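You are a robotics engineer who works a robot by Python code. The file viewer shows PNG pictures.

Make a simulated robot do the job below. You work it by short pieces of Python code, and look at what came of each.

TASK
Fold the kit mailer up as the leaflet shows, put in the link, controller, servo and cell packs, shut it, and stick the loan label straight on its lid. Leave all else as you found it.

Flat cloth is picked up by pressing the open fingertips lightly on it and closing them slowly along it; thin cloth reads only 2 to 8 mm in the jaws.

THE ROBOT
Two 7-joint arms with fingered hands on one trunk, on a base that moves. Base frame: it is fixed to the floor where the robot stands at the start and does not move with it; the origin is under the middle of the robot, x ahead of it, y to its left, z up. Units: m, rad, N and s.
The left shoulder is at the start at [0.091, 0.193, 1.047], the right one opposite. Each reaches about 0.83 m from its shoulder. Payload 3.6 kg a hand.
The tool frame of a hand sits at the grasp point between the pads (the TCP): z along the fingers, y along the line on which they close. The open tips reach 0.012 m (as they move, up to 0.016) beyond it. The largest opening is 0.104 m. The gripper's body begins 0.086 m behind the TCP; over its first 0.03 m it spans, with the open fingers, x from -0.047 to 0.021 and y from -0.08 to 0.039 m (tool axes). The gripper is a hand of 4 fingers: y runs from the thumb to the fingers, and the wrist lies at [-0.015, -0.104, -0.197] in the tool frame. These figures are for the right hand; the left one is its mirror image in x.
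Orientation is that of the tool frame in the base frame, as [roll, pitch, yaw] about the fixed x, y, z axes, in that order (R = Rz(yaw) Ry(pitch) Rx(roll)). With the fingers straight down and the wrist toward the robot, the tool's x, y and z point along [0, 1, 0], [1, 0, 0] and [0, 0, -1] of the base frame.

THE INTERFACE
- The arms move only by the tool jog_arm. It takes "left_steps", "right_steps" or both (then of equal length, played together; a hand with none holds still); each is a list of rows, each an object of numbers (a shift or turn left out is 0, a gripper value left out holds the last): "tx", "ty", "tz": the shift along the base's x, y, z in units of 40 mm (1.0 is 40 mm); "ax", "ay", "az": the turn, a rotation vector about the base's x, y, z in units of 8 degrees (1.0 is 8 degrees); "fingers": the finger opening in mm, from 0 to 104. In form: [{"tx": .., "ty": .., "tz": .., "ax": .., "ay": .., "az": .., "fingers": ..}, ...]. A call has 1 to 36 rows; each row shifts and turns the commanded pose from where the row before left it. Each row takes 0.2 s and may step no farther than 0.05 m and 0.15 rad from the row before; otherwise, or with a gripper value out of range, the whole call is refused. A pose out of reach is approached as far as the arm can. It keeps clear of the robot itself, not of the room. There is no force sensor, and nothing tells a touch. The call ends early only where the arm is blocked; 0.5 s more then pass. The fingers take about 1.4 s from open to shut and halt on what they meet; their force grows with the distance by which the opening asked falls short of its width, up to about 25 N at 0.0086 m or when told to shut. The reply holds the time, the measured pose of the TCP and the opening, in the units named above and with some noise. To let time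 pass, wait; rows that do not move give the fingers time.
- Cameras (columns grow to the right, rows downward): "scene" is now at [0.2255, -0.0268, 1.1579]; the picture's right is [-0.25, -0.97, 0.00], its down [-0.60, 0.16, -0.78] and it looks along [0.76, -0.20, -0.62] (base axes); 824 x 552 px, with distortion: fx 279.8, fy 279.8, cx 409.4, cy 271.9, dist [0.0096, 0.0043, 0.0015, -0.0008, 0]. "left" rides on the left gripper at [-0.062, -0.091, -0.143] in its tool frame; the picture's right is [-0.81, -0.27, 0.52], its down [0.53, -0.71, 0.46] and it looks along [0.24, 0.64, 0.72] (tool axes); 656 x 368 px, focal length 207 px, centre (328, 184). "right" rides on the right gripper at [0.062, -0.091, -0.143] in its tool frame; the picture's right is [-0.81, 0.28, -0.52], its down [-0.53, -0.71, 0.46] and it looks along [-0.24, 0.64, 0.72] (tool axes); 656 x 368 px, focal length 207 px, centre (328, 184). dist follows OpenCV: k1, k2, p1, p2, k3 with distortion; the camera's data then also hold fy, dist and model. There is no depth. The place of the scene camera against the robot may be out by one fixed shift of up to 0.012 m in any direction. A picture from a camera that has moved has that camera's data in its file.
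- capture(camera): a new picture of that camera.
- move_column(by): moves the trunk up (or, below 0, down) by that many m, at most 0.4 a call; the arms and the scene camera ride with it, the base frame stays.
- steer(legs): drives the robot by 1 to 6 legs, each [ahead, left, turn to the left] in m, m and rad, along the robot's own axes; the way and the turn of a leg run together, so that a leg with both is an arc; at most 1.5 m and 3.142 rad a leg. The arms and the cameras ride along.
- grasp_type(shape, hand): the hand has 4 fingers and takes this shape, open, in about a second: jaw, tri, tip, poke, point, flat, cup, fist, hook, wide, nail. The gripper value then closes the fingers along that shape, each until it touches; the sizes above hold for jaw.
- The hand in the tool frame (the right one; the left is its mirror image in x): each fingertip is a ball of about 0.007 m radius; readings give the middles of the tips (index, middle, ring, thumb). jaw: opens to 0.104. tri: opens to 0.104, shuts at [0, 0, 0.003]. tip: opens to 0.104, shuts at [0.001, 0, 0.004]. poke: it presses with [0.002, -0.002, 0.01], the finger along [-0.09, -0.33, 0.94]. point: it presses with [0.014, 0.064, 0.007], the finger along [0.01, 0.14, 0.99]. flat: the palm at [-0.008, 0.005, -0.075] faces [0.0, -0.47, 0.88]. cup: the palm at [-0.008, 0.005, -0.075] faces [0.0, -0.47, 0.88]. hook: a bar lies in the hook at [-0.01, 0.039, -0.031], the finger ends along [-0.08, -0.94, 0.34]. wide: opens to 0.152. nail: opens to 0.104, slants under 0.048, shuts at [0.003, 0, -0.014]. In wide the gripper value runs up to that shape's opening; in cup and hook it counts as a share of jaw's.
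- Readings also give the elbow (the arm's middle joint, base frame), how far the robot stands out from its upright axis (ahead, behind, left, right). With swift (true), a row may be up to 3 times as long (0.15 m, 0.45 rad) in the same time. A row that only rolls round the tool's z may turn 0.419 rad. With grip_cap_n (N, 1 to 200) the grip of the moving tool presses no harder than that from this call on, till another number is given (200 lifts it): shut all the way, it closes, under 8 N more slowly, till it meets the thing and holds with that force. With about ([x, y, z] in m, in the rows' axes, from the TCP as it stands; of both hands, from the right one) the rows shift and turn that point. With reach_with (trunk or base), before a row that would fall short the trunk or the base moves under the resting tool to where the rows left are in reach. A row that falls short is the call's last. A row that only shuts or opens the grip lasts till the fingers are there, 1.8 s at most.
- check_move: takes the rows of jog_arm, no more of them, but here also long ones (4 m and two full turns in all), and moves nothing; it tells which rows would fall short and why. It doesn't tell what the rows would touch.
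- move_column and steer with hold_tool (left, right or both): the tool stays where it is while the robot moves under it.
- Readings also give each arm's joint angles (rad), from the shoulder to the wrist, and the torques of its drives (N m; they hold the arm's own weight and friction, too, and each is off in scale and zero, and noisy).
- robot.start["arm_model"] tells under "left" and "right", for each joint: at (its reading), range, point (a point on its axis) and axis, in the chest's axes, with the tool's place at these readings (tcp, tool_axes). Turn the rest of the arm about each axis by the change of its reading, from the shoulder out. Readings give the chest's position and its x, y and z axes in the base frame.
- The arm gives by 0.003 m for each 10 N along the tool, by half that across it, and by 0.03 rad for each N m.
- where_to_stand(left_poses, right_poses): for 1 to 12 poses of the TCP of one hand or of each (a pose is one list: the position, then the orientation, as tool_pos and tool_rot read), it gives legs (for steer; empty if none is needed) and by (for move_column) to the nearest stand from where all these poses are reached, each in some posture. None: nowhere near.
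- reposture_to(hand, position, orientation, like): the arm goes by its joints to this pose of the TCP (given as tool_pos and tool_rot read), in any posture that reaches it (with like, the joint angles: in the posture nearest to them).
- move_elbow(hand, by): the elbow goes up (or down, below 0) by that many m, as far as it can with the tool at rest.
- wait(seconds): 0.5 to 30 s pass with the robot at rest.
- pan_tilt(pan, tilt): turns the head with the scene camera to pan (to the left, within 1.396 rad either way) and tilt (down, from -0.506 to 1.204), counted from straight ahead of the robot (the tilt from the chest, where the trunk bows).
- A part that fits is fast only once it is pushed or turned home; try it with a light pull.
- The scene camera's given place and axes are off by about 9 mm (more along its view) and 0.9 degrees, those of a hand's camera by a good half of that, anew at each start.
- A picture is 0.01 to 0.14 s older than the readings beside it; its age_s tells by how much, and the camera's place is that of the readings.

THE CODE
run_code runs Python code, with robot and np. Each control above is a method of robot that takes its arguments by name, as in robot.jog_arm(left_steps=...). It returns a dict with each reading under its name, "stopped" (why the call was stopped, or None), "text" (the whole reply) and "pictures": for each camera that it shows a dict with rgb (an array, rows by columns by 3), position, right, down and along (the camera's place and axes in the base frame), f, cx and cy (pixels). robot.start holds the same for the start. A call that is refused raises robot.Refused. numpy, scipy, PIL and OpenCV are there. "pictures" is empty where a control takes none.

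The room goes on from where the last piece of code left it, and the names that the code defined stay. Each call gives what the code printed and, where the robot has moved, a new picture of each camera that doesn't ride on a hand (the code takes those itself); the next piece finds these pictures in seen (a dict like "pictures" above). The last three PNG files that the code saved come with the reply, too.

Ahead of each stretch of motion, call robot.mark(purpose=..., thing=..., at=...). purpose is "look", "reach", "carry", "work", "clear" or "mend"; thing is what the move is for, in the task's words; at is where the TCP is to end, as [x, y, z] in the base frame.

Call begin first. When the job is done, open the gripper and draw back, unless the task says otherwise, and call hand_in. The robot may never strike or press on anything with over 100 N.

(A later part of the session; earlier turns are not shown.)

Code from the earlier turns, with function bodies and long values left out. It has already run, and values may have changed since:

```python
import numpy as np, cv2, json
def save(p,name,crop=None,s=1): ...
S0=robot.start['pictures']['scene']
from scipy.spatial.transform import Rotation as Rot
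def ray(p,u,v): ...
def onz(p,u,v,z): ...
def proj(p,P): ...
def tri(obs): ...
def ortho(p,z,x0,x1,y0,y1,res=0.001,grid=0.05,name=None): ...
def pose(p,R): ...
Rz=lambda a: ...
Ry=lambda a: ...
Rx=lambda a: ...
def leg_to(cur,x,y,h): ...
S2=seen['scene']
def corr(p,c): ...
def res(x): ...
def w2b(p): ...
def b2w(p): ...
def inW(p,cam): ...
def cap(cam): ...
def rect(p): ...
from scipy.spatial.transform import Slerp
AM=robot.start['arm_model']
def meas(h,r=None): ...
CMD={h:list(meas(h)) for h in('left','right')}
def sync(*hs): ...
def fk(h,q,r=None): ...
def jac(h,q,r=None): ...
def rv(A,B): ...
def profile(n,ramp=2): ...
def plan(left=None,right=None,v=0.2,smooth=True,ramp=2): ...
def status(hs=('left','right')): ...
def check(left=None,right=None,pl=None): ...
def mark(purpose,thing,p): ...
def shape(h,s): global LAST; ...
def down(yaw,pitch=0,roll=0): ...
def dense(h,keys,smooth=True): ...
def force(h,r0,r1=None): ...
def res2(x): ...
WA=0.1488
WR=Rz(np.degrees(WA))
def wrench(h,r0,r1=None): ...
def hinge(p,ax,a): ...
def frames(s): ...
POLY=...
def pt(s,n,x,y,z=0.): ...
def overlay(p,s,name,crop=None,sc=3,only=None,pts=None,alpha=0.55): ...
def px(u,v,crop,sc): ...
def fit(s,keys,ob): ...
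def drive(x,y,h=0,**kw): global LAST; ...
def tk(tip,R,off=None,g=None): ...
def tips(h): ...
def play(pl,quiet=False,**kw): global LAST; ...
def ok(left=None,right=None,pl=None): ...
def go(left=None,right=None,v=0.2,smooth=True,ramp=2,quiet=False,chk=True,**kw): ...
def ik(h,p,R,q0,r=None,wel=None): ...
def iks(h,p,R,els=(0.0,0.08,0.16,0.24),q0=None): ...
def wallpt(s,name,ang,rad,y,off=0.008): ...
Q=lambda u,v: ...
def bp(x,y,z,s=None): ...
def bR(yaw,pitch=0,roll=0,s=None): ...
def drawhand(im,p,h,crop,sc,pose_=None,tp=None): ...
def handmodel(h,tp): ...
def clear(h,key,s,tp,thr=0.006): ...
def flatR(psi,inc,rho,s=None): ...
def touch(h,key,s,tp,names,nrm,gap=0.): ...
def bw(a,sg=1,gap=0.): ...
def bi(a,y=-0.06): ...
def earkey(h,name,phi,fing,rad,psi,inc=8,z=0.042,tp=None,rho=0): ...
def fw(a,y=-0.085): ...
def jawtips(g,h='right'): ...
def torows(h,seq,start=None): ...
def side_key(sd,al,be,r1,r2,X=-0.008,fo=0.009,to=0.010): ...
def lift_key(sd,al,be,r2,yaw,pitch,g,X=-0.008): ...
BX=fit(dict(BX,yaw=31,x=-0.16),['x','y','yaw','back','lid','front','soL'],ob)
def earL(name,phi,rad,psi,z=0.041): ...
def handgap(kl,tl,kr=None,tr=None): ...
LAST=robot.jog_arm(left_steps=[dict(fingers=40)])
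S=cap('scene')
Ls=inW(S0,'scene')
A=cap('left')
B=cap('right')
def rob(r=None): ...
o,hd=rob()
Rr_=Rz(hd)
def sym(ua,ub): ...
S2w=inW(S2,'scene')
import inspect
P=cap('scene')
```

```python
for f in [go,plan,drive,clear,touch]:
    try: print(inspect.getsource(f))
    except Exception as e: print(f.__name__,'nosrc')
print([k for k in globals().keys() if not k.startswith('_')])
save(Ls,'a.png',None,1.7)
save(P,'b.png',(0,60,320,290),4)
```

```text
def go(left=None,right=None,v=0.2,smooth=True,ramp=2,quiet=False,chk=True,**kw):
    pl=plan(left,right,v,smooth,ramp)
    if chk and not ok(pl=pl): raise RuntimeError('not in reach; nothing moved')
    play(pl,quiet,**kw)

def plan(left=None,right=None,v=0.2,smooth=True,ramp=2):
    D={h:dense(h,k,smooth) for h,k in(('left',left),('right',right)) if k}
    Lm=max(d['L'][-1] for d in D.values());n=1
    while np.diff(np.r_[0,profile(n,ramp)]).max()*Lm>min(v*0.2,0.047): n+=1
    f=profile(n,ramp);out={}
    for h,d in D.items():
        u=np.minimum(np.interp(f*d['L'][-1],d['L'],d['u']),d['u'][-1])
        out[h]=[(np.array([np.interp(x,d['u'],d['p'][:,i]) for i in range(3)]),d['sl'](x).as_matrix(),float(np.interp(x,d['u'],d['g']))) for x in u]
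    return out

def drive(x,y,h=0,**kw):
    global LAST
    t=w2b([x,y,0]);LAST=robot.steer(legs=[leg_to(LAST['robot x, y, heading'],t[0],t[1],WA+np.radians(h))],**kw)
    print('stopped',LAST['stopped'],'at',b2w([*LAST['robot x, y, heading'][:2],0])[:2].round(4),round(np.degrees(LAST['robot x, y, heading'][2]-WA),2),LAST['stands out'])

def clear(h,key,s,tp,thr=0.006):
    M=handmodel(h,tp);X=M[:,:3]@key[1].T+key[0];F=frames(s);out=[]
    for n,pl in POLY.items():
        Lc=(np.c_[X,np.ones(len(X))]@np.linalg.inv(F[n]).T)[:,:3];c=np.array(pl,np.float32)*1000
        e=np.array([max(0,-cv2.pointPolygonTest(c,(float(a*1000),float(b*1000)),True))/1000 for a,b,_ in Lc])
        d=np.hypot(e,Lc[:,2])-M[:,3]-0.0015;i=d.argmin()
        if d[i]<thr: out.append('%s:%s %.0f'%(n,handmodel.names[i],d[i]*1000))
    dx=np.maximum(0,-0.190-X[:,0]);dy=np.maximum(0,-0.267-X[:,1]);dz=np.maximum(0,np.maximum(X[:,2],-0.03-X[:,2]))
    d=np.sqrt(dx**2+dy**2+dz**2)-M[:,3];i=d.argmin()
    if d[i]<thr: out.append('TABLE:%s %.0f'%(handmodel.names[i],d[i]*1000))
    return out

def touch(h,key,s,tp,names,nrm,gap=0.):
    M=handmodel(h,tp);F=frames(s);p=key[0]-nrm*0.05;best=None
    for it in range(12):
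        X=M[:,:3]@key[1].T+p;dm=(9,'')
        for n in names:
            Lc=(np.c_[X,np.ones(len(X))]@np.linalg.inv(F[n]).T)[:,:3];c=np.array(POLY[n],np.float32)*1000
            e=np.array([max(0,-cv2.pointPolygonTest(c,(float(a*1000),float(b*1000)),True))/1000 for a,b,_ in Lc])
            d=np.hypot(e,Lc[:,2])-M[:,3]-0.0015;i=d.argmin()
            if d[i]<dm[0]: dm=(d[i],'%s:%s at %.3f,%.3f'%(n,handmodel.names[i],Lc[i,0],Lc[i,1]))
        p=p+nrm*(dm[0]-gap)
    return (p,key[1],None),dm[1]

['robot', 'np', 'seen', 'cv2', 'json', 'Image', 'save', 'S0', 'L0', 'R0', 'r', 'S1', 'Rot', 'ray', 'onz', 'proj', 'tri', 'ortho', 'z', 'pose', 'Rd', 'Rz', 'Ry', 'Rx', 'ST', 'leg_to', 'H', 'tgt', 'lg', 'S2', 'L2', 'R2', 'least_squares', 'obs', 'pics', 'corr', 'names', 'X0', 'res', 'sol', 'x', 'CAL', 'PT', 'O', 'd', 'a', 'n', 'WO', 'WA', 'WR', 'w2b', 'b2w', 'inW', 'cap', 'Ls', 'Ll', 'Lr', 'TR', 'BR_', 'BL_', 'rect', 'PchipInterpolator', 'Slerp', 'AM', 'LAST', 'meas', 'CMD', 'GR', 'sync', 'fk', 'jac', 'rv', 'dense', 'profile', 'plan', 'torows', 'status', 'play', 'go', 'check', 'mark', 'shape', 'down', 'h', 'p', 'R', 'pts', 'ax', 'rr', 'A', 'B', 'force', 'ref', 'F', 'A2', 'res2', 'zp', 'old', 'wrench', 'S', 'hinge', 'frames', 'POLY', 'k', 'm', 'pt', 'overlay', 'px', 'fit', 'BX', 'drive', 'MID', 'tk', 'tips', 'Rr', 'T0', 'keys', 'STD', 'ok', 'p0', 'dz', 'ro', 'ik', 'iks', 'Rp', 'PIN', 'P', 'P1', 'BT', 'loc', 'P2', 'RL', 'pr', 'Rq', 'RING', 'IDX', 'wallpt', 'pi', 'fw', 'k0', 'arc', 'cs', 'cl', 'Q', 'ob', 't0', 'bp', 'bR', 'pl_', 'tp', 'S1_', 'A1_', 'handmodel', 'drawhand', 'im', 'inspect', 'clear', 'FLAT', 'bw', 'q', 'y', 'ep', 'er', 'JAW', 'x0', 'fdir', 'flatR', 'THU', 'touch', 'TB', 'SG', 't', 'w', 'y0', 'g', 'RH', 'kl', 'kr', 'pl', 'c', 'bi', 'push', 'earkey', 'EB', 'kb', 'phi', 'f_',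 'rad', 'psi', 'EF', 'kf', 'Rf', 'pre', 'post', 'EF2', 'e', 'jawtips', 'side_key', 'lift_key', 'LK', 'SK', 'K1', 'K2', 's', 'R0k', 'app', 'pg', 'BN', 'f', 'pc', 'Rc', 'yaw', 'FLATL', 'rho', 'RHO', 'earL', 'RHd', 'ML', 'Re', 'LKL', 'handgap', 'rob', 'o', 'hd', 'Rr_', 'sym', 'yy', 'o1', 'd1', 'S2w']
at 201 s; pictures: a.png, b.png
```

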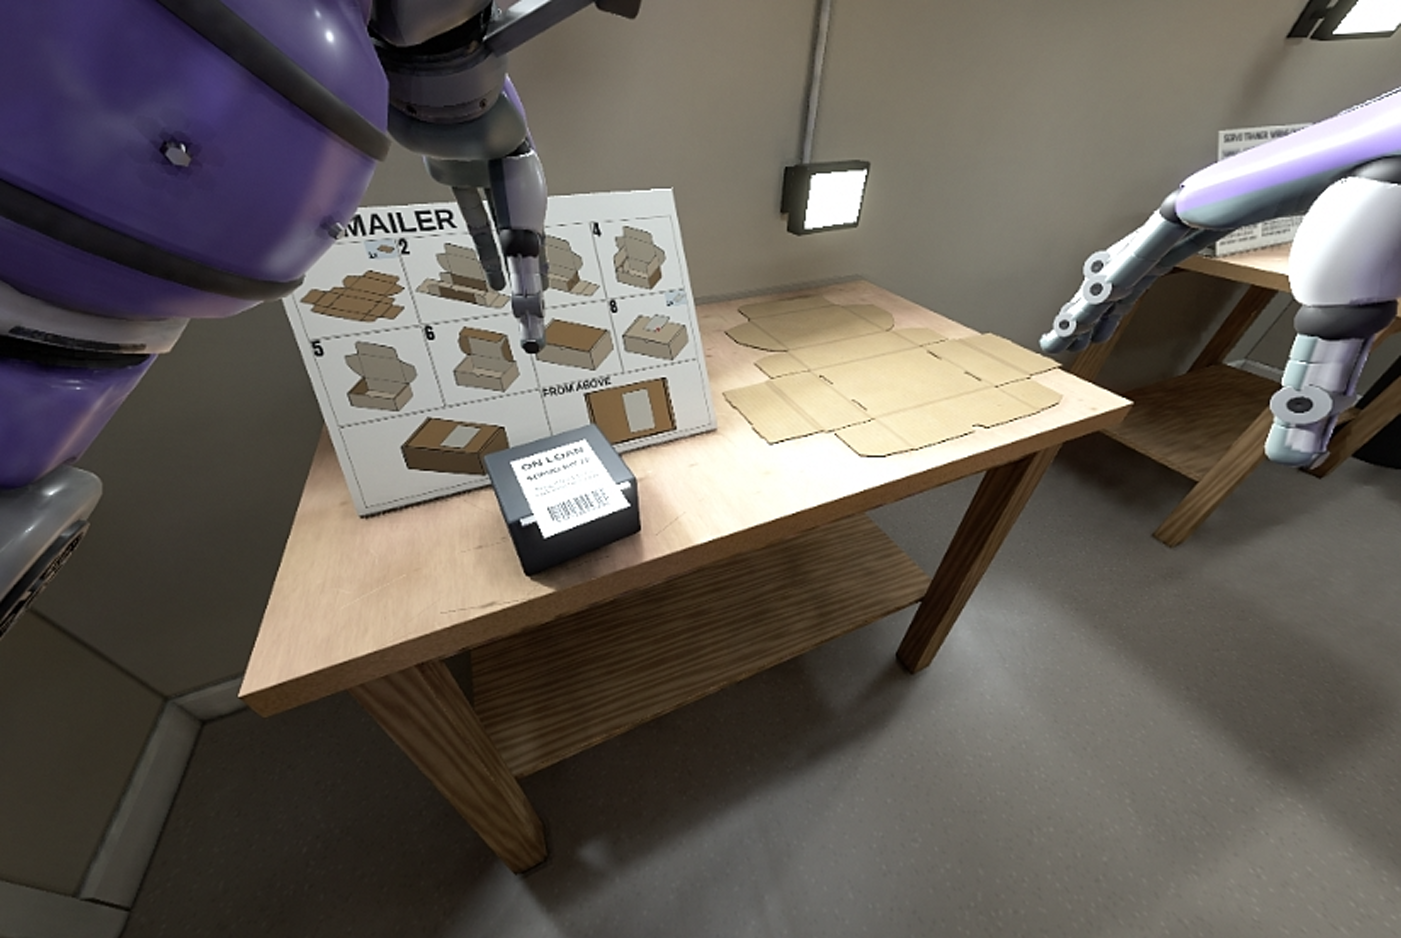

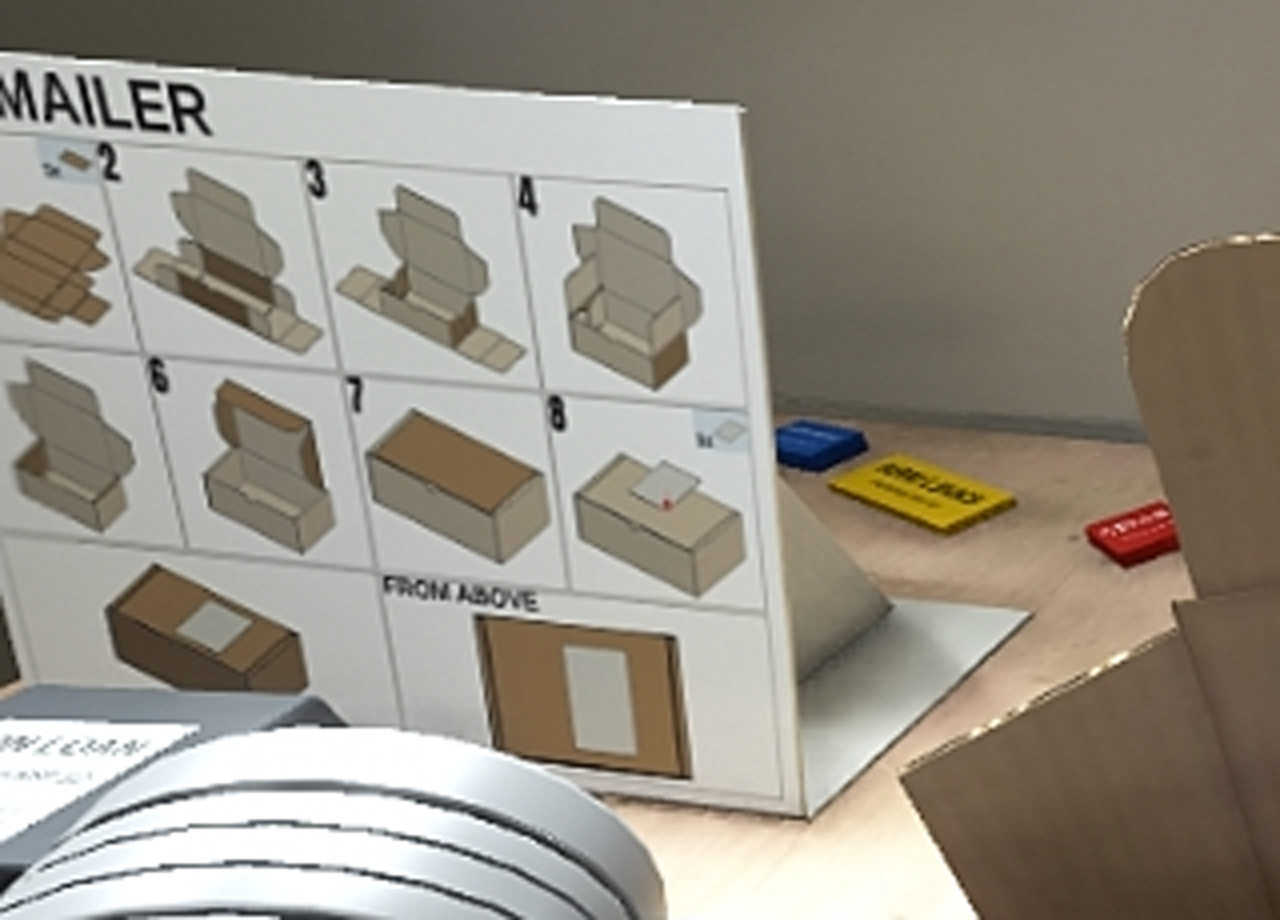

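```python
print(LAST.keys())
print(rob())
```

```text
dict_keys(['stopped', 'text', 'time', 'left_tool_pos', 'left_tool_rot', 'left_grip_width', 'left_shape', 'left_fingertips', 'left_joint angles', 'left_joint torques', 'left_elbow', 'right_tool_pos', 'right_tool_rot', 'right_grip_width', 'right_shape', 'right_fingertips', 'right_joint angles', 'right_joint torques', 'right_elbow', "left joints allow a turn about the tool's z of", 'trunk travel left (down, up)', 'robot x, y, heading', 'stands out', 'chest position', 'chest axes', 'head pan, tilt', 'pictures'])
(array([-0.56890465, -0.173476  , -0.8       ]), np.float64(10.267403688744354))
at 201 s; pictures: none, as the robot has not moved
```

```python
def hyp(x,y,hd,dz=0.):
    o,h0=rob();C=WR.T@np.array(LAST['chest axes']).T;c=b2w(LAST['chest position'])
    D=Rz(hd-h0);c2=D@(c-o)+np.array([x,y,o[2]])+[0,0,dz]
    return {'chest position':w2b(c2),'chest axes':(WR@D@C).T}
def boxd(X,lo,hi):
    lo=np.array(lo);hi=np.array(hi);d=np.maximum(lo-X,X-hi)
    return np.linalg.norm(np.maximum(d,0),axis=1)+np.minimum(d.max(1),0)
LA=np.degrees(np.arctan(0.568))
def envd(X):
    Y=(X-[-0.011,0,0])@Ry(LA)
    return {'leaflet':boxd(Y,[0,0.326,0],[0.006,0.749,0.296]),'foot':boxd(X,[-0.011,0.326,0],[0.165,0.749,0.003]),
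     'strut':boxd(X,[0.09,0.40,0],[0.16,0.68,0.12]),'disp':boxd(X,[-0.17,0.45,0],[-0.02,0.61,0.07]),
     'table':boxd(X,[-0.19,-0.267,-0.03],[0.417,0.81,0]),'wall':0.42-X[:,0],'lamp':boxd(X,[0.316,-0.14,0.15],[0.42,0.013,0.25])}
def armballs(h,q,r=None,g=60,tp=None):
    P_,R_,pts,ax=fk(h,q,r);M=handmodel(h,jawtips(g/1000 if False else g,h) if tp is None else tp);nm=list(handmodel.names)
    X=list(M[:,:3]@R_.T+P_);rad=list(M[:,3]);el=pts[3];wr=pts[5];sh=pts[1];u=(el-wr)/np.linalg.norm(el-wr)
    for d,rr_,n in[(0.06,0.048,'fa'),(0.10,0.062,'egg'),(0.14,0.058,'egg2'),(0.19,0.05,'fa2'),(0.24,0.055,'fa3')]: X.append(wr+u*d);rad.append(rr_);nm.append(n)
    X.append(el);rad.append(0.068);nm.append('elbow')
    for s_ in(0.25,0.5,0.75): X.append(el+(sh-el)*s_);rad.append(0.068);nm.append('ua')
    return np.array(X),np.array(rad),nm
def paneld(X,s):
    F=frames(s);out={}
    for n,pl in POLY.items():
        Lc=(np.c_[X,np.ones(len(X))]@np.linalg.inv(F[n]).T)[:,:3];c=np.array(pl,np.float32)*1000
        e=np.array([max(0,-cv2.pointPolygonTest(c,(float(a*1000),float(b*1000)),True))/1000 for a,b,_ in Lc])
        out['box.'+n]=np.hypot(e,Lc[:,2])-0.0015
    return out
def armclear(h,q,r=None,g=60,s=None,thr=0.03,tp=None,skip=()):
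    X,rad,nm=armballs(h,q,r,g,tp);D=envd(X)
    if s is not None: D.update(paneld(X,s))
    out=[]
    for k,d in D.items():
        d=d-rad
        if k=='table' or k in skip: d=np.where([n[0] in 'IMRT' for n in nm],9,d)
        i=d.argmin()
        if d[i]<thr: out.append('%s:%s %.0f'%(k,nm[i],d[i]*1000))
    return out
q=np.array(LAST['left_joint angles']);P_,R_,pts,ax=fk('left',q);print(pts.round(3),np.linalg.norm(pts[3]-pts[1]),np.linalg.norm(pts[5]-pts[3]))
print(AM['left']['range'],AM['right']['range'])
for tx,ty,yw in[(0.04,-0.10,0),(0.07,-0.10,0),(0.1,-0.10,0)]:
    q=np.array(LAST['left_joint angles'])
    for f_ in np.linspace(0,1,6)[1:]:
        s=dict(BX);s['x']+=f_*(tx-BX['x']);s['y']+=f_*(ty-BX['y']);s['yaw']+=f_*(yw-BX['yaw'])
        q,ep,er,pts=ik('left',bp(-0.008,0.1125,0.037,s),bR(-90,5,s=s),q)
    print(tx,q.round(2),round(ep,4),round(er,3),pts[3].round(2),armclear('left',q,g=10,thr=0.05))
```

```text
[[-0.502 -0.036  0.249]
 [-0.514  0.031  0.249]
 [-0.497  0.106  0.196]
 [-0.428  0.277  0.075]
 [-0.359  0.223  0.117]
 [-0.268  0.085  0.222]
 [-0.249  0.054  0.181]] 0.31339088734924037 0.28941667466877413
[[-1.15192, 2.96706], [-0.40143, 2.56563], [-2.56563, 2.56563], [0.03491, 2.51327], [-2.86234, 2.86234], [-2.00713, 2.00713], [-3.00197, 3.00197]] [[-1.15192, 2.96706], [-0.40143, 2.56563], [-2.56563, 2.56563], [0.03491, 2.51327], [-2.86234, 2.86234], [-2.00713, 2.00713], [-3.00197, 3.00197]]
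0.04 [ 1.83  0.27 -0.69  0.85  1.51 -1.7  -1.29] 0.0 0.0 [-0.24  0.15  0.16] []
0.07 [ 2.01  0.12 -0.71  0.38  1.46 -1.68 -1.53] 0.0 0.0 [-0.21  0.1   0.22] []
0.1 [ 2.09  0.06 -0.85  0.19  1.58 -1.59 -1.63] 0.0121 0.067 [-0.21  0.08  0.24] []
at 201 s; pictures: none, as the robot has not moved
```

```python
ortho(P,0.01,0.1,0.45,0.2,0.75,res=0.0007,grid=0.05,name='o.png')
qr=np.array([1.6,0.5,-0.6,1.0,1.4,-1.4,-0.5])
for bx in[(0.04,-0.10,0),(0.08,-0.10,0)]:
  s=dict(BX);s['x'],s['y'],s['yaw']=bx
  for st in[(-0.39,0.17,30,0.08),(-0.39,0.12,30,0.08),(-0.39,0.17,45,0.08),(-0.39,0.10,45,0.08),(-0.39,0.17,30,0.0),(-0.39,0.10,45,0.0)]:
    r_=hyp(*st)
    for pit in(0,):
        q,ep,er,pts=ik('right',np.array([0.29,0.47,0.01]),down(70,pit),qr,r_)
        print(bx,st,q.round(2),round(ep,4),round(er,3),pts[3].round(2),armclear('right',q,r_,g=140,s=s,thr=0.04))
```

```text
(0.04, -0.1, 0) (-0.39, 0.17, 30, 0.08) [ 1.8   0.13 -0.81  0.55  1.09 -0.99 -0.53] 0.0 0.0 [0.05 0.18 0.23] ['leaflet:egg2 5', 'strut:cam 35']
(0.04, -0.1, 0) (-0.39, 0.12, 30, 0.08) [ 1.92 -0.06 -0.9   0.19  1.22 -0.83 -0.65] 0.0102 0.047 [0.03 0.18 0.27] ['leaflet:egg -10', 'strut:cam 26']
(0.04, -0.1, 0) (-0.39, 0.17, 45, 0.08) [ 1.54  0.59 -0.64  1.07  1.03 -1.09 -0.3 ] 0.0 0.0 [0.08 0.14 0.19] ['leaflet:egg 28', 'strut:cam 35', 'box.duL:elbow 7']
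(0.04, -0.1, 0) (-0.39, 0.1, 45, 0.08) [ 1.73  0.37 -0.74  0.69  1.04 -1.   -0.38] 0.0 0.0 [0.07 0.15 0.22] ['leaflet:egg 19', 'strut:cam 35', 'box.duL:elbow 21']
(0.04, -0.1, 0) (-0.39, 0.17, 30, 0.0) [ 1.87  0.19 -0.8   0.72  1.06 -1.15 -0.39] 0.0 0.0 [0.06 0.16 0.17] ['leaflet:egg 22', 'strut:cam 35', 'box.duL:elbow 33']
(0.04, -0.1, 0) (-0.39, 0.1, 45, 0.0) [ 1.82  0.42 -0.73  0.83  1.02 -1.16 -0.28] 0.0 0.0 [0.09 0.15 0.16] ['leaflet:egg 32', 'strut:cam 35', 'box.duL:elbow 6']
(0.08, -0.1, 0) (-0.39, 0.17, 30, 0.08) [ 1.8   0.13 -0.81  0.55  1.09 -0.99 -0.53] 0.0 0.0 [0.05 0.18 0.23] ['leaflet:egg2 5', 'strut:cam 35']
(0.08, -0.1, 0) (-0.39, 0.12, 30, 0.08) [ 1.92 -0.06 -0.9   0.19  1.22 -0.83 -0.65] 0.0102 0.047 [0.03 0.18 0.27] ['leaflet:egg -10', 'strut:cam 26']
(0.08, -0.1, 0) (-0.39, 0.17, 45, 0.08) [ 1.54  0.59 -0.64  1.07  1.03 -1.09 -0.3 ] 0.0 0.0 [0.08 0.14 0.19] ['leaflet:egg 28', 'strut:cam 35', 'box.duL:elbow 30']
(0.08, -0.1, 0) (-0.39, 0.1, 45, 0.08) [ 1.73  0.37 -0.74  0.69  1.04 -1.   -0.38] 0.0 0.0 [0.07 0.15 0.22] ['leaflet:egg 19', 'strut:cam 35']
(0.08, -0.1, 0) (-0.39, 0.17, 30, 0.0) [ 1.87  0.19 -0.8   0.72  1.06 -1.15 -0.39] 0.0 0.0 [0.06 0.16 0.17] ['leaflet:egg 22', 'strut:cam 35']
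(0.08, -0.1, 0) (-0.39, 0.1, 45, 0.0) [ 1.82  0.42 -0.73  0.83  1.02 -1.16 -0.28] 0.0 0.0 [0.09 0.15 0.16] ['leaflet:egg 32', 'strut:cam 35', 'box.duL:elbow 29']
at 201 s; pictures: o.png
```

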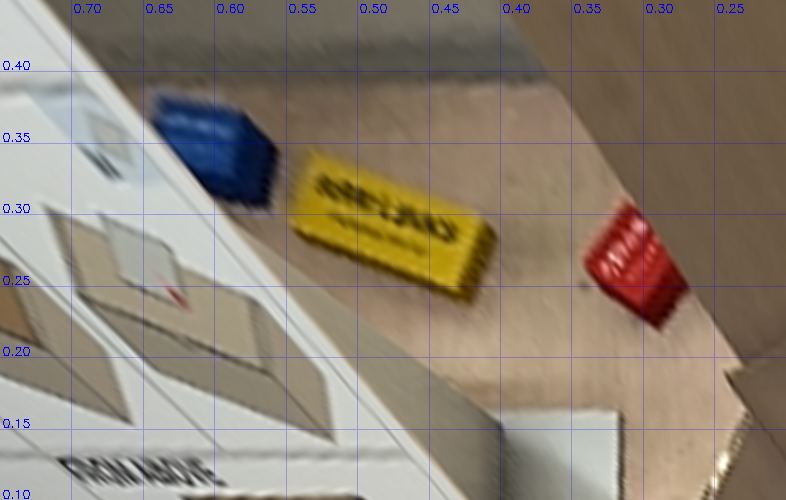

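```python
def rp(x,y,z,r=None):
    o,hd=rob();return Rz(hd)@np.array([x,y,0])+[o[0],o[1],z]
BN=dict(BX);BN.update(x=0.04,y=-0.12,yaw=-8)
kl=[]
for f_ in(0.33,0.66,1):
    s=dict(BX)
    for k in('x','y','yaw'): s[k]+=f_*(BN[k]-BX[k])
    kl.append((bp(-0.008,0.1125,0.038,s),bR(-90,5,s=s),0))
print(ok(left=kl))
mark('reach','kit mailer',CMD['left'][0])
go(left=[(CMD['left'][0],CMD['left'][1],0)],quiet=True)
mark('clear','kit mailer',bp(-0.02,-0.06,0.13))
go(right=[(bp(0.006,-0.046,0.07),bR(68,-2),66),(bp(-0.02,-0.06,0.135),bR(55,5),66)],v=0.22)
status()
```

```text
True
t 204.5 rows 6
right W [-0.1466 -0.182   0.1348] err mm [-2.8  0.3 -0.2] rot err [-0.1 -0.3  0.3] grip 0.0679 q [1.607, 0.805, -0.576, 2.236, 1.627, -1.504, -0.07] elbow [-0.21 -0.52  0.15]
left W [-0.2184 -0.0265  0.035 ] err mm [ 1.7  0.6 -2. ] rot err [-0.1 -0.2  0. ] grip 0.0024 q [1.127, 0.855, -0.468, 2.471, 1.311, -1.401, -0.051] elbow [-0.43  0.28  0.07]
right W [-0.1466 -0.182   0.1348] err mm [-2.8  0.3 -0.2] rot err [-0.1 -0.3  0.3] grip 0.0679 q [1.607, 0.805, -0.576, 2.236, 1.627, -1.504, -0.07] elbow [-0.21 -0.52  0.15]
at 205 s; pictures: scene
```

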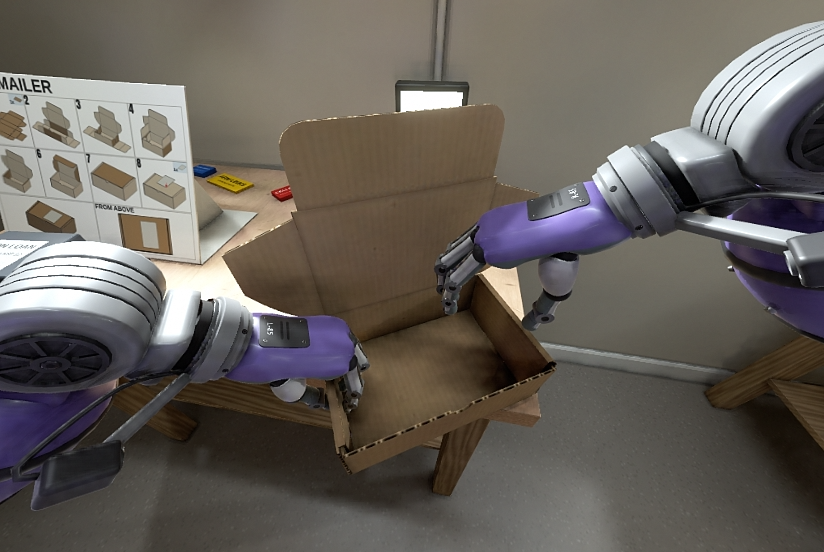

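```python
P=cap('scene');save(P,'a.png',(280,280,480,490),5)
overlay(P,BX,'b.png',(280,230,580,490),4)
Q=cap('left');save(Q,'c.png',None,2)
print(LAST['left_fingertips'])
Fm=np.linalg.inv(frames(BX)['base']) if 'base' in frames(BX) else None
print([ (Fm@np.r_[t,1])[:3].round(4) for t in tips('left')])
```

```text
[[-0.0112, 0.0077, 0.0032], [0.0119, 0.0062, 0.0043], [0.0277, 0.0062, -0.0006], [-0.0025, -0.0101, 0.0015]]
[array([-0.0174,  0.1042,  0.0315]), array([0.0057, 0.1055, 0.0303]), array([0.0215, 0.106 , 0.0352]), array([-0.0087,  0.122 ,  0.0316])]
at 205 s; pictures: a.png, b.png, c.png
```

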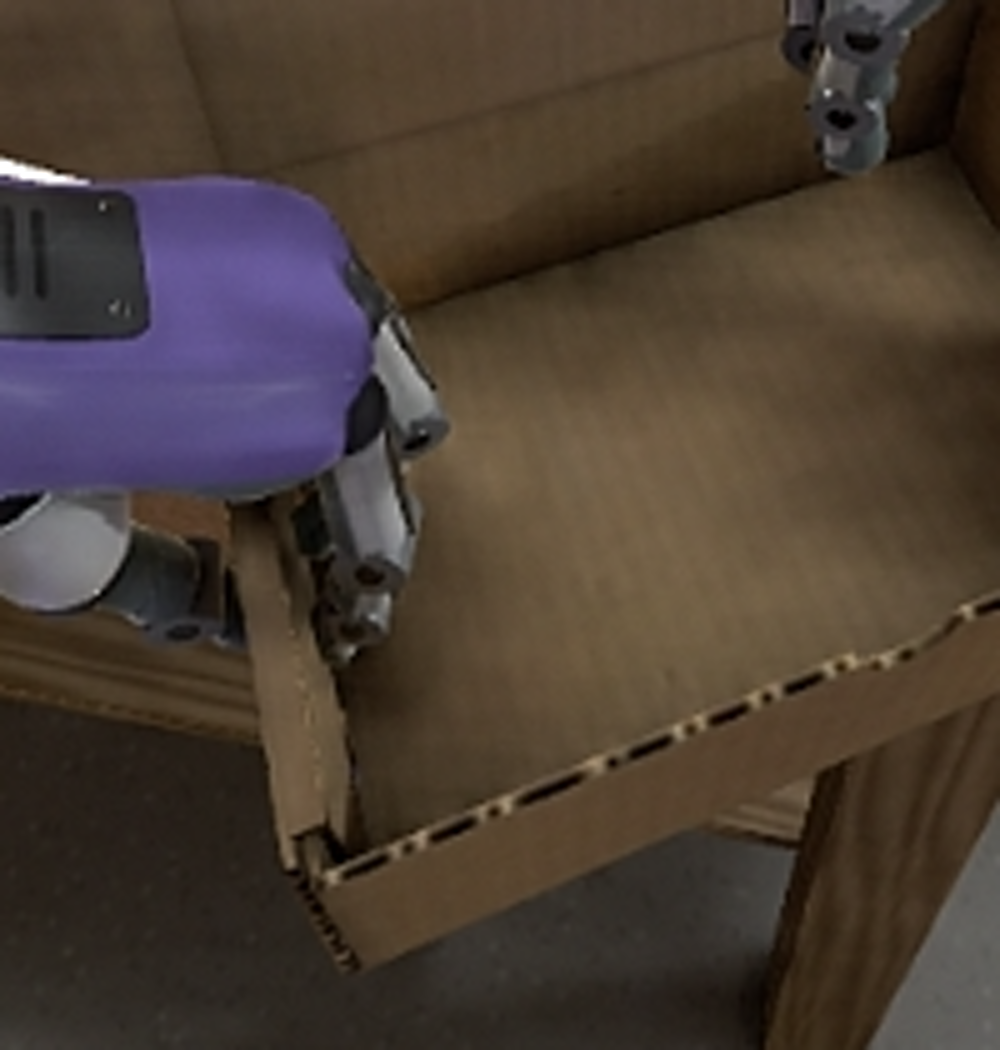

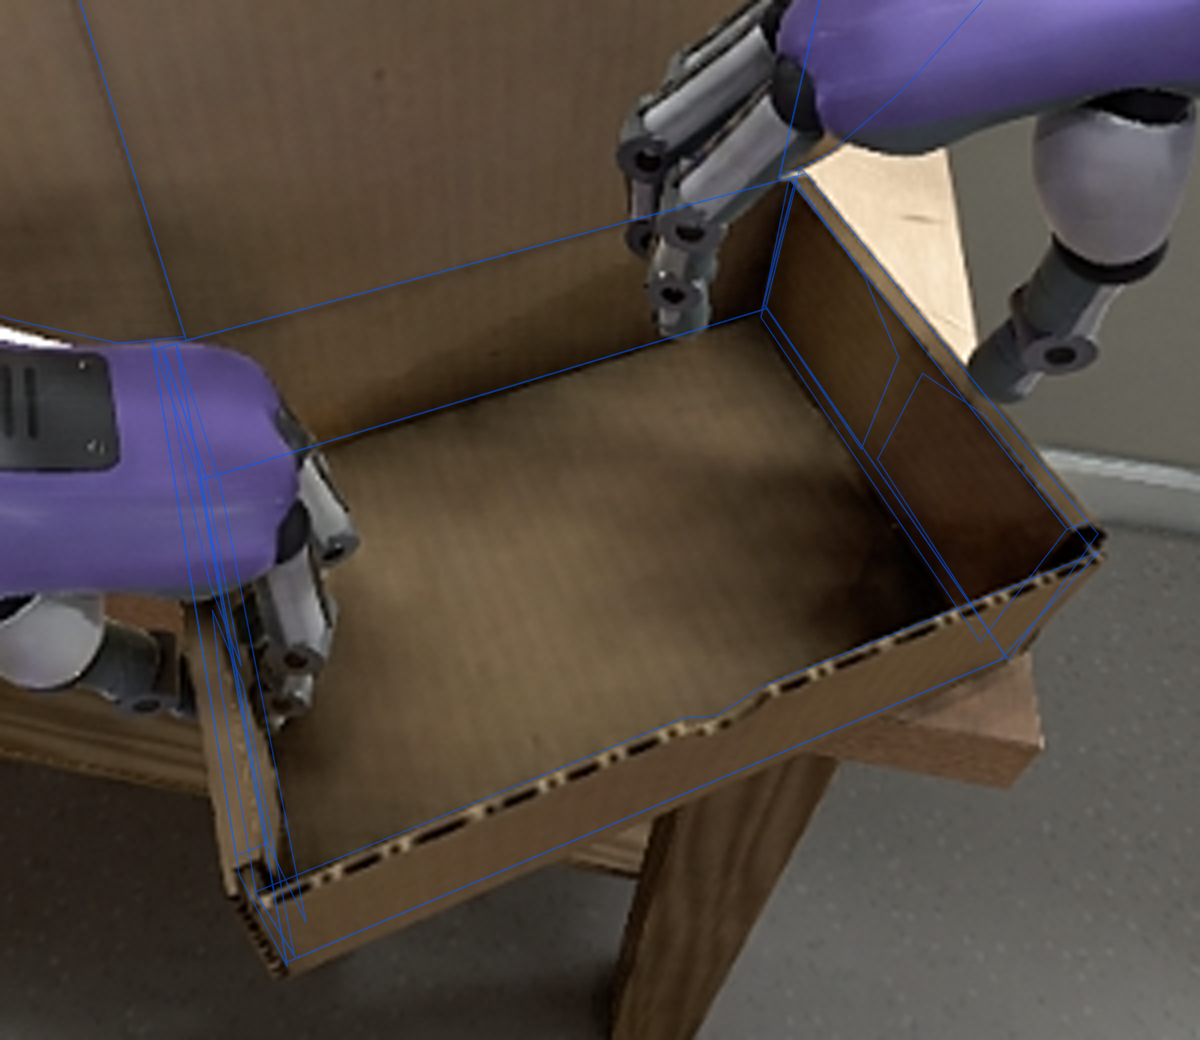

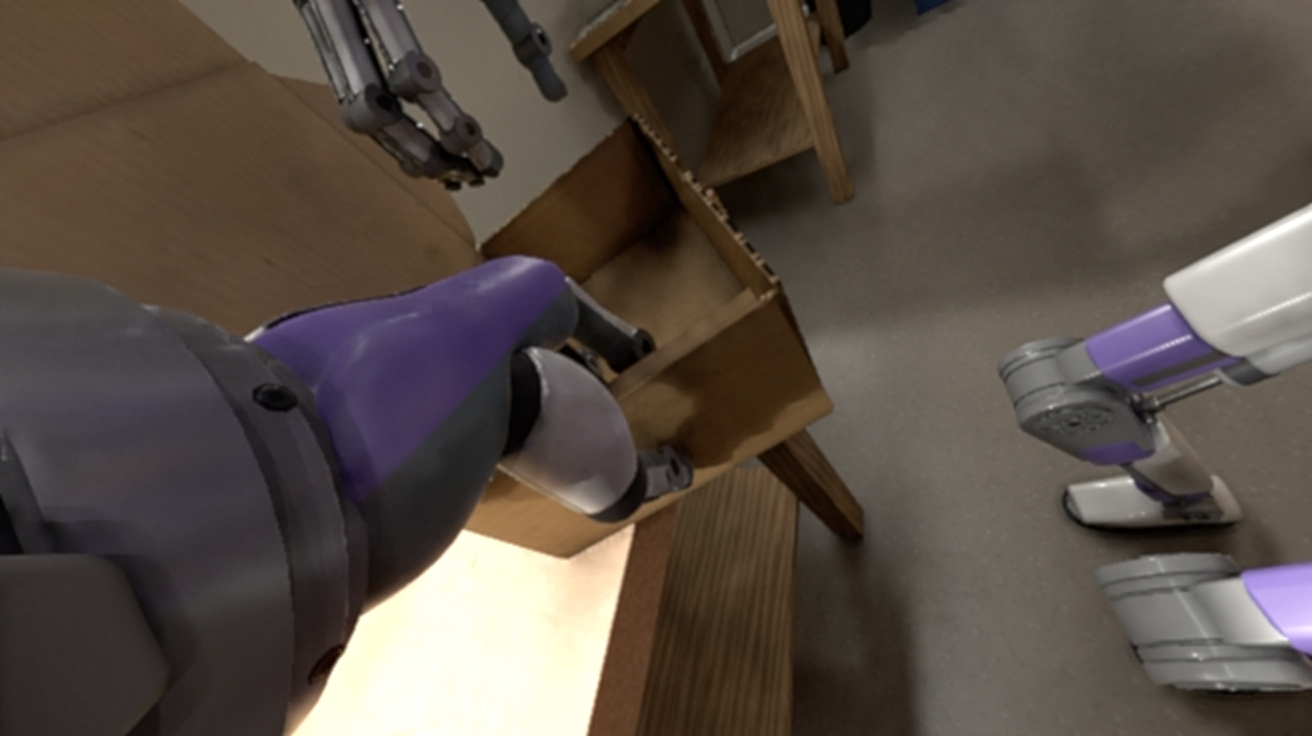

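```python
mark('carry','kit mailer',kl[-1][0])
go(left=kl,v=0.13,ramp=3)
P=cap('scene');overlay(P,BN,'b.png',(200,80,640,400),3)
```

```text
t 207.7 rows 14
left W [ 0.0482 -0.0071  0.036 ] err mm [ 0.4  0.4 -2. ] rot err [0.  0.2 0.4] grip 0.0027 q [1.998, 0.096, -0.756, 0.415, 1.504, -1.735, -1.581] elbow [-0.21  0.09  0.21]
at 208 s; pictures: scene, b.png
```

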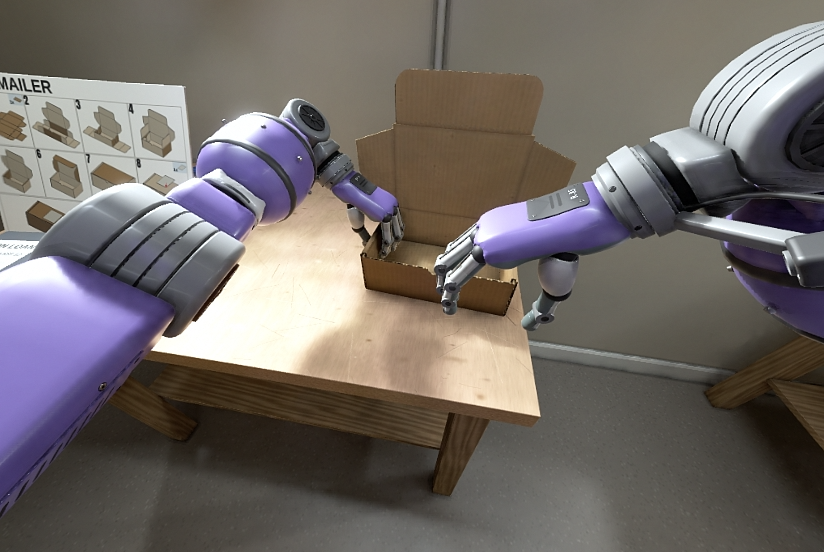

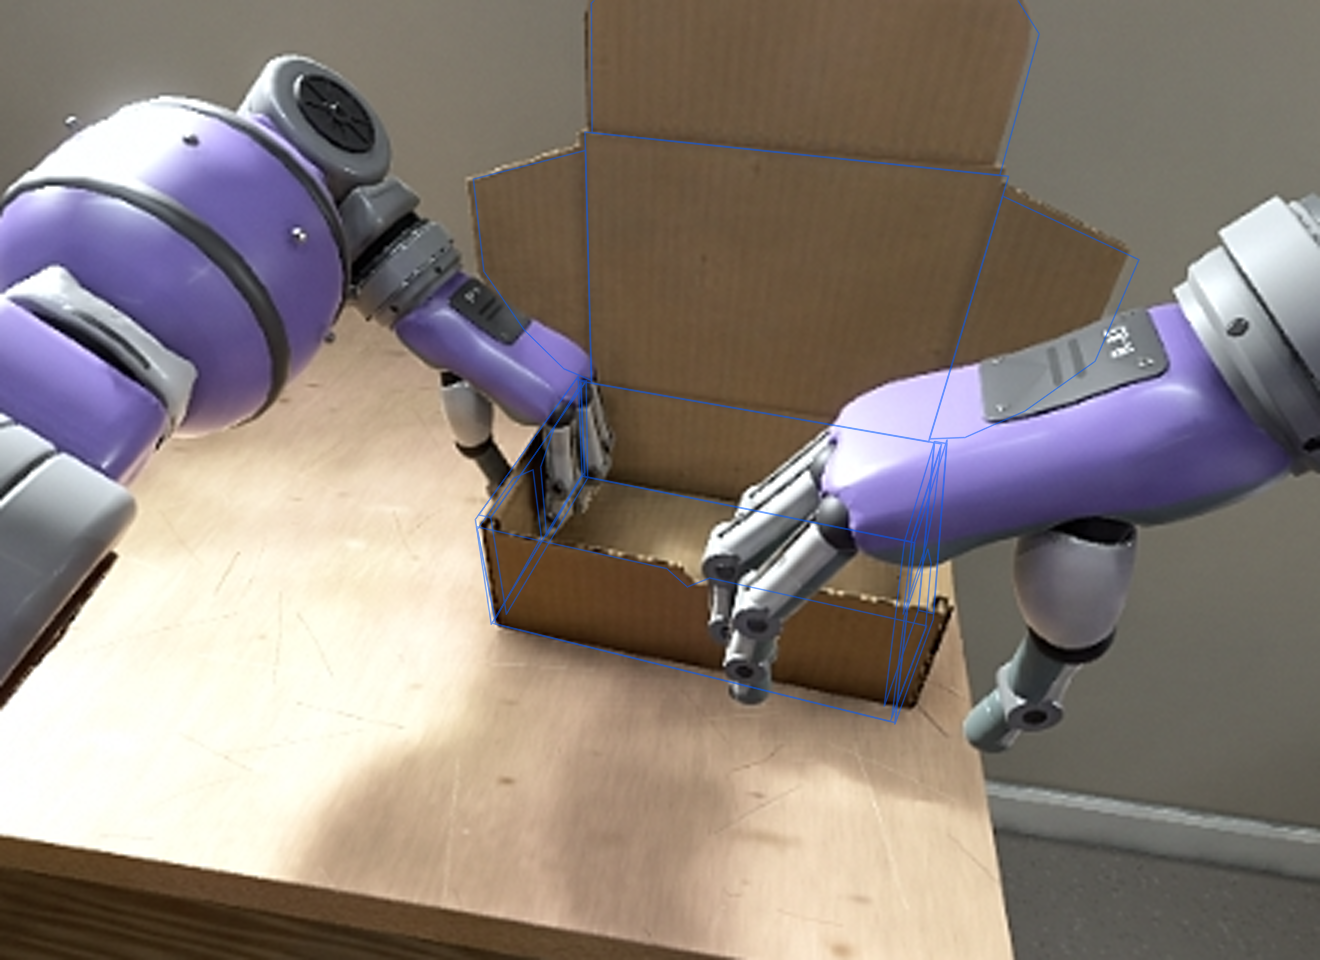

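```python
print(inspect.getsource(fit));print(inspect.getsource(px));print({k:np.round(v,3).tolist() for k,v in POLY.items() if k in('front','lid','duL','tuck','base')})
def sim(h,keys,q0,r=None,s=None,g=60,n=6,thr=0.035,verb=True,tp=None):
    q=np.array(q0);p0,R0_,_,_=fk(h,q,r)
    for k in keys:
        sl=Slerp([0,1],Rot.from_matrix([R0_,k[1]]));worst={};e=0
        for f_ in np.linspace(0,1,n+1)[1:]:
            q,ep,er,pts=ik(h,p0+(np.array(k[0])-p0)*f_,sl(f_).as_matrix(),q,r);e=max(e,ep,er*0.2)
            for c in armclear(h,q,r,g=g if len(k)<3 or k[2] is None else k[2],s=s,thr=thr,tp=tp):
                a,b=c.rsplit(' ',1);worst[a]=min(worst.get(a,999),int(b))
        p0,R0_=np.array(k[0]),k[1]
        if verb: print(np.round(k[0],3),'q',q.round(2),'err %.3f'%e,'el',pts[3].round(2),worst)
    return q
cr=(200,80,640,400)
BX=fit(BN,['x','y','yaw'],[(P,'base',-0.077,0.117,px(497,624,cr,3)),(P,'base',-0.077,-0.117,px(915,708,cr,3)),(P,'lid',0.305,0.107,px(583,130,cr,3)),(P,'lid',0.305,-0.107,px(1003,170,cr,3))])
print(BX)
```

```text
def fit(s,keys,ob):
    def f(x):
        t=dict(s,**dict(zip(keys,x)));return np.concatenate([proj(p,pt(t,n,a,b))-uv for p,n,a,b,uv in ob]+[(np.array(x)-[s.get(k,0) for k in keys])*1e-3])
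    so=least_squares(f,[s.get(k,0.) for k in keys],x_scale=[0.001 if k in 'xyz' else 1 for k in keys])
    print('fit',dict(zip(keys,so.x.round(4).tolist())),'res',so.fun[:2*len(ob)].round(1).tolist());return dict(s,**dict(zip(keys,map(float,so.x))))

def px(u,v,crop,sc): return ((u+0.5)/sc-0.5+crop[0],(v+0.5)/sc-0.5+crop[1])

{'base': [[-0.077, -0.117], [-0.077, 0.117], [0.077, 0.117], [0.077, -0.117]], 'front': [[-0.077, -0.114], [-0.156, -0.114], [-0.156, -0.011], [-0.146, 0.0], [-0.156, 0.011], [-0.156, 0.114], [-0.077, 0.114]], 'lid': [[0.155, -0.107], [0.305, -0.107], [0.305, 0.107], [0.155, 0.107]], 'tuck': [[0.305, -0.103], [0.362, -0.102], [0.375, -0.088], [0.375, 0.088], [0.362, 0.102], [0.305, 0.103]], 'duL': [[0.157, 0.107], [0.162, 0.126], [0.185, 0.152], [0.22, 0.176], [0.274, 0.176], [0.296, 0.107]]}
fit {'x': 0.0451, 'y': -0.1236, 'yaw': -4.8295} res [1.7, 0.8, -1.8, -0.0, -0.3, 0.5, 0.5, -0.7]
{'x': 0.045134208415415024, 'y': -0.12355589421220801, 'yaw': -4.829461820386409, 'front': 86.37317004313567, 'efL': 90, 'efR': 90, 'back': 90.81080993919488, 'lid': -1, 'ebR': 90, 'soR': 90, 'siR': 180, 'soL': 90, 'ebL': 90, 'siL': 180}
at 208 s; pictures: none, as the robot has not moved
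```

```python
q0=np.array(LAST['right_joint angles'])
def rkey(st,x,y,z,yaw,pit=0,g=None): return (Rz(st[2])@np.array([x,y,0])+[st[0],st[1],z],down(yaw+st[2],pit),g)
cur=(*rob()[0][:2],rob()[1])
for st in[(-0.39,0.31,20,0.03),(-0.40,0.28,28,0.03),(-0.39,0.25,28,0.05)]:
    print('==',st);r_=hyp(*st)
    q=sim('right',[rkey(cur,0.50,-0.26,0.11,20,0)],q0,None,BX)
    print(' at stand',fk('right',q,r_)[0].round(3),fk('right',q,r_)[2][3].round(3),armclear('right',q,r_,s=BX,thr=0.04))
    q=sim('right',[((0.27,0.36,0.07),down(65),140),((0.29,0.47,0.05),down(70),140),((0.29,0.47,0.01),down(70),140),((0.28,0.40,0.07),down(65),120),((0.17,0.20,0.13),down(35),120),((0.02,0.04,0.16),down(-20),120),((0.04,-0.10,0.14),down(-60),120),((0.04,-0.10,0.02),down(-80),120)],q,r_,BX)
```

```text
== (-0.39, 0.31, 20, 0.03)
[-0.03 -0.34  0.11] q [ 1.45  1.16 -0.48  2.13  1.26 -1.46  0.41] err 0.000 el [-0.28 -0.6   0.18] {'box.front:M0': 33, 'box.soR:M0': 33, 'box.front:I0': 35, 'box.soR:I0': 33, 'box.spR:I0': 33}
 at stand [0.169 0.237 0.14 ] [-0.032 -0.065  0.206] []
[0.27 0.36 0.07] q [ 1.65  0.65 -0.71  1.45  1.23 -1.35 -0.27] err 0.000 el [0.04 0.07 0.17] {'box.duL:egg2': 27, 'box.soL:elbow': 23, 'box.spL:elbow': 23, 'box.siL:elbow': 25, 'box.front:elbow': 32, 'box.efL:elbow': 27, 'leaflet:cam': 24, 'box.duL:fa2': 23, 'box.duL:fa3': 25}
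[0.29 0.47 0.05] q [ 1.79  0.33 -0.81  1.05  1.16 -1.27 -0.41] err 0.000 el [0.06 0.18 0.18] {'leaflet:cam': 26, 'box.duL:elbow': 31, 'leaflet:egg': 5}
[0.29 0.47 0.01] q [ 1.73  0.32 -0.82  1.01  1.15 -1.2  -0.45] err 0.000 el [0.05 0.18 0.16] {'leaflet:egg': 8, 'leaflet:egg2': 11}
[0.28 0.4  0.07] q [ 1.71  0.54 -0.76  1.33  1.18 -1.34 -0.27] err 0.000 el [0.05 0.11 0.17] {'leaflet:egg': 18, 'leaflet:cam': 28}
[0.17 0.2  0.13] q [ 1.33  1.31 -0.44  2.15  1.29 -1.34  0.44] err 0.000 el [-0.06 -0.1   0.23] {'leaflet:cam': 6, 'box.duL:elbow': 29, 'box.efL:elbow': 25, 'box.duL:fa3': 28, 'box.soL:elbow': 22, 'box.spL:elbow': 22, 'box.siL:elbow': 23, 'box.front:elbow': 30, 'box.duL:fa2': 27, 'box.duL:egg2': 29}
[0.02 0.04 0.16] q [ 1.5   2.32 -0.76  2.51  1.54 -1.09  1.19] err 0.021 el [-0.29 -0.12  0.42] {'box.duL:R3': 5, 'box.duL:M1': 4, 'box.lid:M1': 31, 'box.duL:I0': 25}
[ 0.04 -0.1   0.14] q [ 1.16  2.48 -0.93  2.36  1.29 -1.    1.83] err 0.017 el [-0.27 -0.07  0.49] {'box.lid:I0': 25, 'box.duL:I0': 24, 'box.duL:I1': 32}
[ 0.04 -0.1   0.02] q [ 0.98  2.09 -0.99  2.3   1.03 -1.26  2.41] err 0.000 el [-0.17 -0.12  0.41] {'box.lid:I0': 34, 'box.efL:T0': 15, 'box.soL:T0': 18, 'box.spL:T0': 15, 'box.siL:T0': 11, 'box.ebL:T0': 28, 'box.spL:T1': 20, 'box.base:M0': 6, 'box.duL:cam': 24, 'box.spL:T3': 26, 'box.front:palm': 35, 'box.lid:cam': 32, 'box.spL:T5': 28}
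== (-0.4, 0.28, 28, 0.03)
[-0.03 -0.34  0.11] q [ 1.45  1.16 -0.48  2.13  1.26 -1.46  0.41] err 0.000 el [-0.28 -0.6   0.18] {'box.front:M0': 33, 'box.soR:M0': 33, 'box.front:I0': 35, 'box.soR:I0': 33, 'box.spR:I0': 33}
 at stand [0.164 0.285 0.14 ] [ 0.007 -0.041  0.206] ['leaflet:palm 36']
[0.27 0.36 0.07] q [ 1.59  0.79 -0.65  1.49  1.23 -1.34 -0.22] err 0.000 el [0.05 0.06 0.17] {'box.duL:fa2': 21, 'box.lid:elbow': 35, 'box.efL:elbow': 33, 'box.soL:elbow': 28, 'box.spL:elbow': 28, 'box.siL:elbow': 31, 'leaflet:cam': 19, 'box.duL:fa3': 14}
[0.29 0.47 0.05] q [ 1.76  0.46 -0.76  1.09  1.15 -1.27 -0.37] err 0.000 el [0.07 0.17 0.18] {'leaflet:cam': 26, 'box.duL:elbow': 19, 'leaflet:egg': 9}
[0.29 0.47 0.01] q [ 1.7   0.45 -0.77  1.06  1.14 -1.19 -0.41] err 0.000 el [0.06 0.17 0.16] {'leaflet:egg': 11, 'leaflet:egg2': 20}
[0.28 0.4  0.07] q [ 1.67  0.67 -0.7   1.37  1.18 -1.33 -0.22] err 0.000 el [0.06 0.1  0.17] {'leaflet:egg': 22, 'leaflet:cam': 28, 'box.duL:elbow': 24}
[0.17 0.2  0.13] q [ 0.82  1.32  0.12  2.19  1.26 -1.4   0.47] err 0.000 el [-0.05 -0.1   0.21] {'leaflet:cam': 6, 'box.duL:elbow': 18, 'box.efL:elbow': 32, 'box.duL:fa3': 17, 'box.soL:elbow': 28, 'box.spL:elbow': 28, 'box.siL:elbow': 30, 'box.duL:fa2': 20, 'box.duL:egg2': 29}
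[0.02 0.04 0.16] q [-0.25  1.08  1.58  2.51  1.38 -2.01  1.1 ] err 0.027 el [-0.18 -0.15  0.2 ] {'box.front:elbow': 14, 'box.duL:R3': 3, 'box.lid:R1': 34, 'box.duL:M1': 0, 'box.lid:M1': 27, 'box.duL:I1': 21}
[ 0.04 -0.1   0.14] q [-0.54  0.9   1.62  2.41  0.96 -2.    1.4 ] err 0.022 el [-0.25 -0.15  0.21] {'box.lid:I0': 21, 'box.duL:I0': 21, 'box.duL:I1': 30}
[ 0.04 -0.1   0.02] q [-0.55  0.92  1.12  2.35  0.71 -1.92  1.92] err 0.000 el [-0.24 -0.15  0.2 ] {'box.lid:I0': 34, 'box.efL:T0': 15, 'box.soL:T0': 18, 'box.spL:T0': 15, 'box.siL:T0': 11, 'box.ebL:T0': 28, 'box.spL:T1': 20, 'box.base:M0': 6, 'box.duL:cam': 24, 'box.spL:T3': 26, 'box.front:palm': 35, 'box.lid:cam': 32, 'box.spL:T5': 28}
== (-0.39, 0.25, 28, 0.05)
[-0.03 -0.34  0.11] q [ 1.45  1.16 -0.48  2.13  1.26 -1.46  0.41] err 0.000 el [-0.28 -0.6   0.18] {'box.front:M0': 33, 'box.soR:M0': 33, 'box.front:I0': 35, 'box.soR:I0': 33, 'box.spR:I0': 33}
 at stand [0.174 0.255 0.16 ] [ 0.017 -0.071  0.226] ['box.lid:elbow 40', 'box.tuck:fa2 37']
[0.27 0.36 0.07] q [ 1.58  0.73 -0.69  1.49  1.17 -1.3  -0.17] err 0.000 el [0.06 0.05 0.18] {'box.lid:fa3': 24, 'box.tuck:fa3': 25, 'box.duL:fa3': 0, 'box.lid:elbow': 17, 'box.tuck:elbow': 26, 'box.duL:fa2': 11, 'leaflet:cam': 24}
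[0.29 0.47 0.05] q [ 1.75  0.39 -0.79  1.05  1.11 -1.22 -0.34] err 0.000 el [0.07 0.16 0.19] {'leaflet:cam': 26, 'box.duL:elbow': 5, 'leaflet:egg': 10}
[0.29 0.47 0.01] q [ 1.69  0.38 -0.8   1.01  1.11 -1.14 -0.39] err 0.000 el [0.07 0.16 0.18] {'leaflet:egg': 12}
[0.28 0.4  0.07] q [ 1.65  0.61 -0.74  1.37  1.12 -1.29 -0.18] err 0.000 el [0.07 0.09 0.18] {'leaflet:egg': 24, 'box.duL:elbow': 10, 'leaflet:cam': 28}
[0.17 0.2  0.13] q [ 1.23  1.45 -0.46  2.24  1.22 -1.23  0.64] err 0.000 el [-0.03 -0.13  0.27] {'leaflet:cam': 6, 'box.lid:elbow': 19, 'box.duL:elbow': 6, 'box.tuck:elbow': 32, 'box.duL:fa3': 5, 'box.soL:elbow': 32, 'box.spL:elbow': 32, 'box.siL:elbow': 34, 'box.tuck:fa3': 30, 'box.duL:fa2': 11, 'box.lid:fa2': 33, 'box.duL:egg2': 22, 'box.tuck:egg2': 35}
[0.02 0.04 0.16] q [ 1.45  2.34 -0.77  2.51  1.6  -1.14  1.29] err 0.041 el [-0.23 -0.15  0.45] {'box.duL:R5': 2, 'box.lid:R3': 32, 'box.duL:M3': -10, 'box.lid:R1': 15, 'box.tuck:M5': 30, 'box.duL:I1': 8}
[ 0.04 -0.1   0.14] q [ 1.18  2.56 -1.05  2.51  1.2  -1.01  2.04] err 0.037 el [-0.23 -0.1   0.52] {'box.lid:I1': 8, 'box.tuck:M5': 29, 'box.duL:I1': 8, 'box.tuck:I5': 32, 'box.duL:I2': 24, 'box.lid:I0': 24}
[ 0.04 -0.1   0.02] q [ 1.01  2.1  -1.14  2.41  0.97 -1.29  2.63] err 0.001 el [-0.12 -0.15  0.43] {'box.lid:I0': 34, 'box.efL:T0': 15, 'box.soL:T0': 18, 'box.spL:T0': 15, 'box.siL:T0': 11, 'box.ebL:T0': 28, 'box.spL:T1': 20, 'box.base:M0': 6, 'box.duL:cam': 24, 'box.spL:T3': 26, 'box.front:palm': 35, 'box.lid:cam': 32, 'box.spL:T5': 28}
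at 208 s; pictures: none, as the robot has not moved
```

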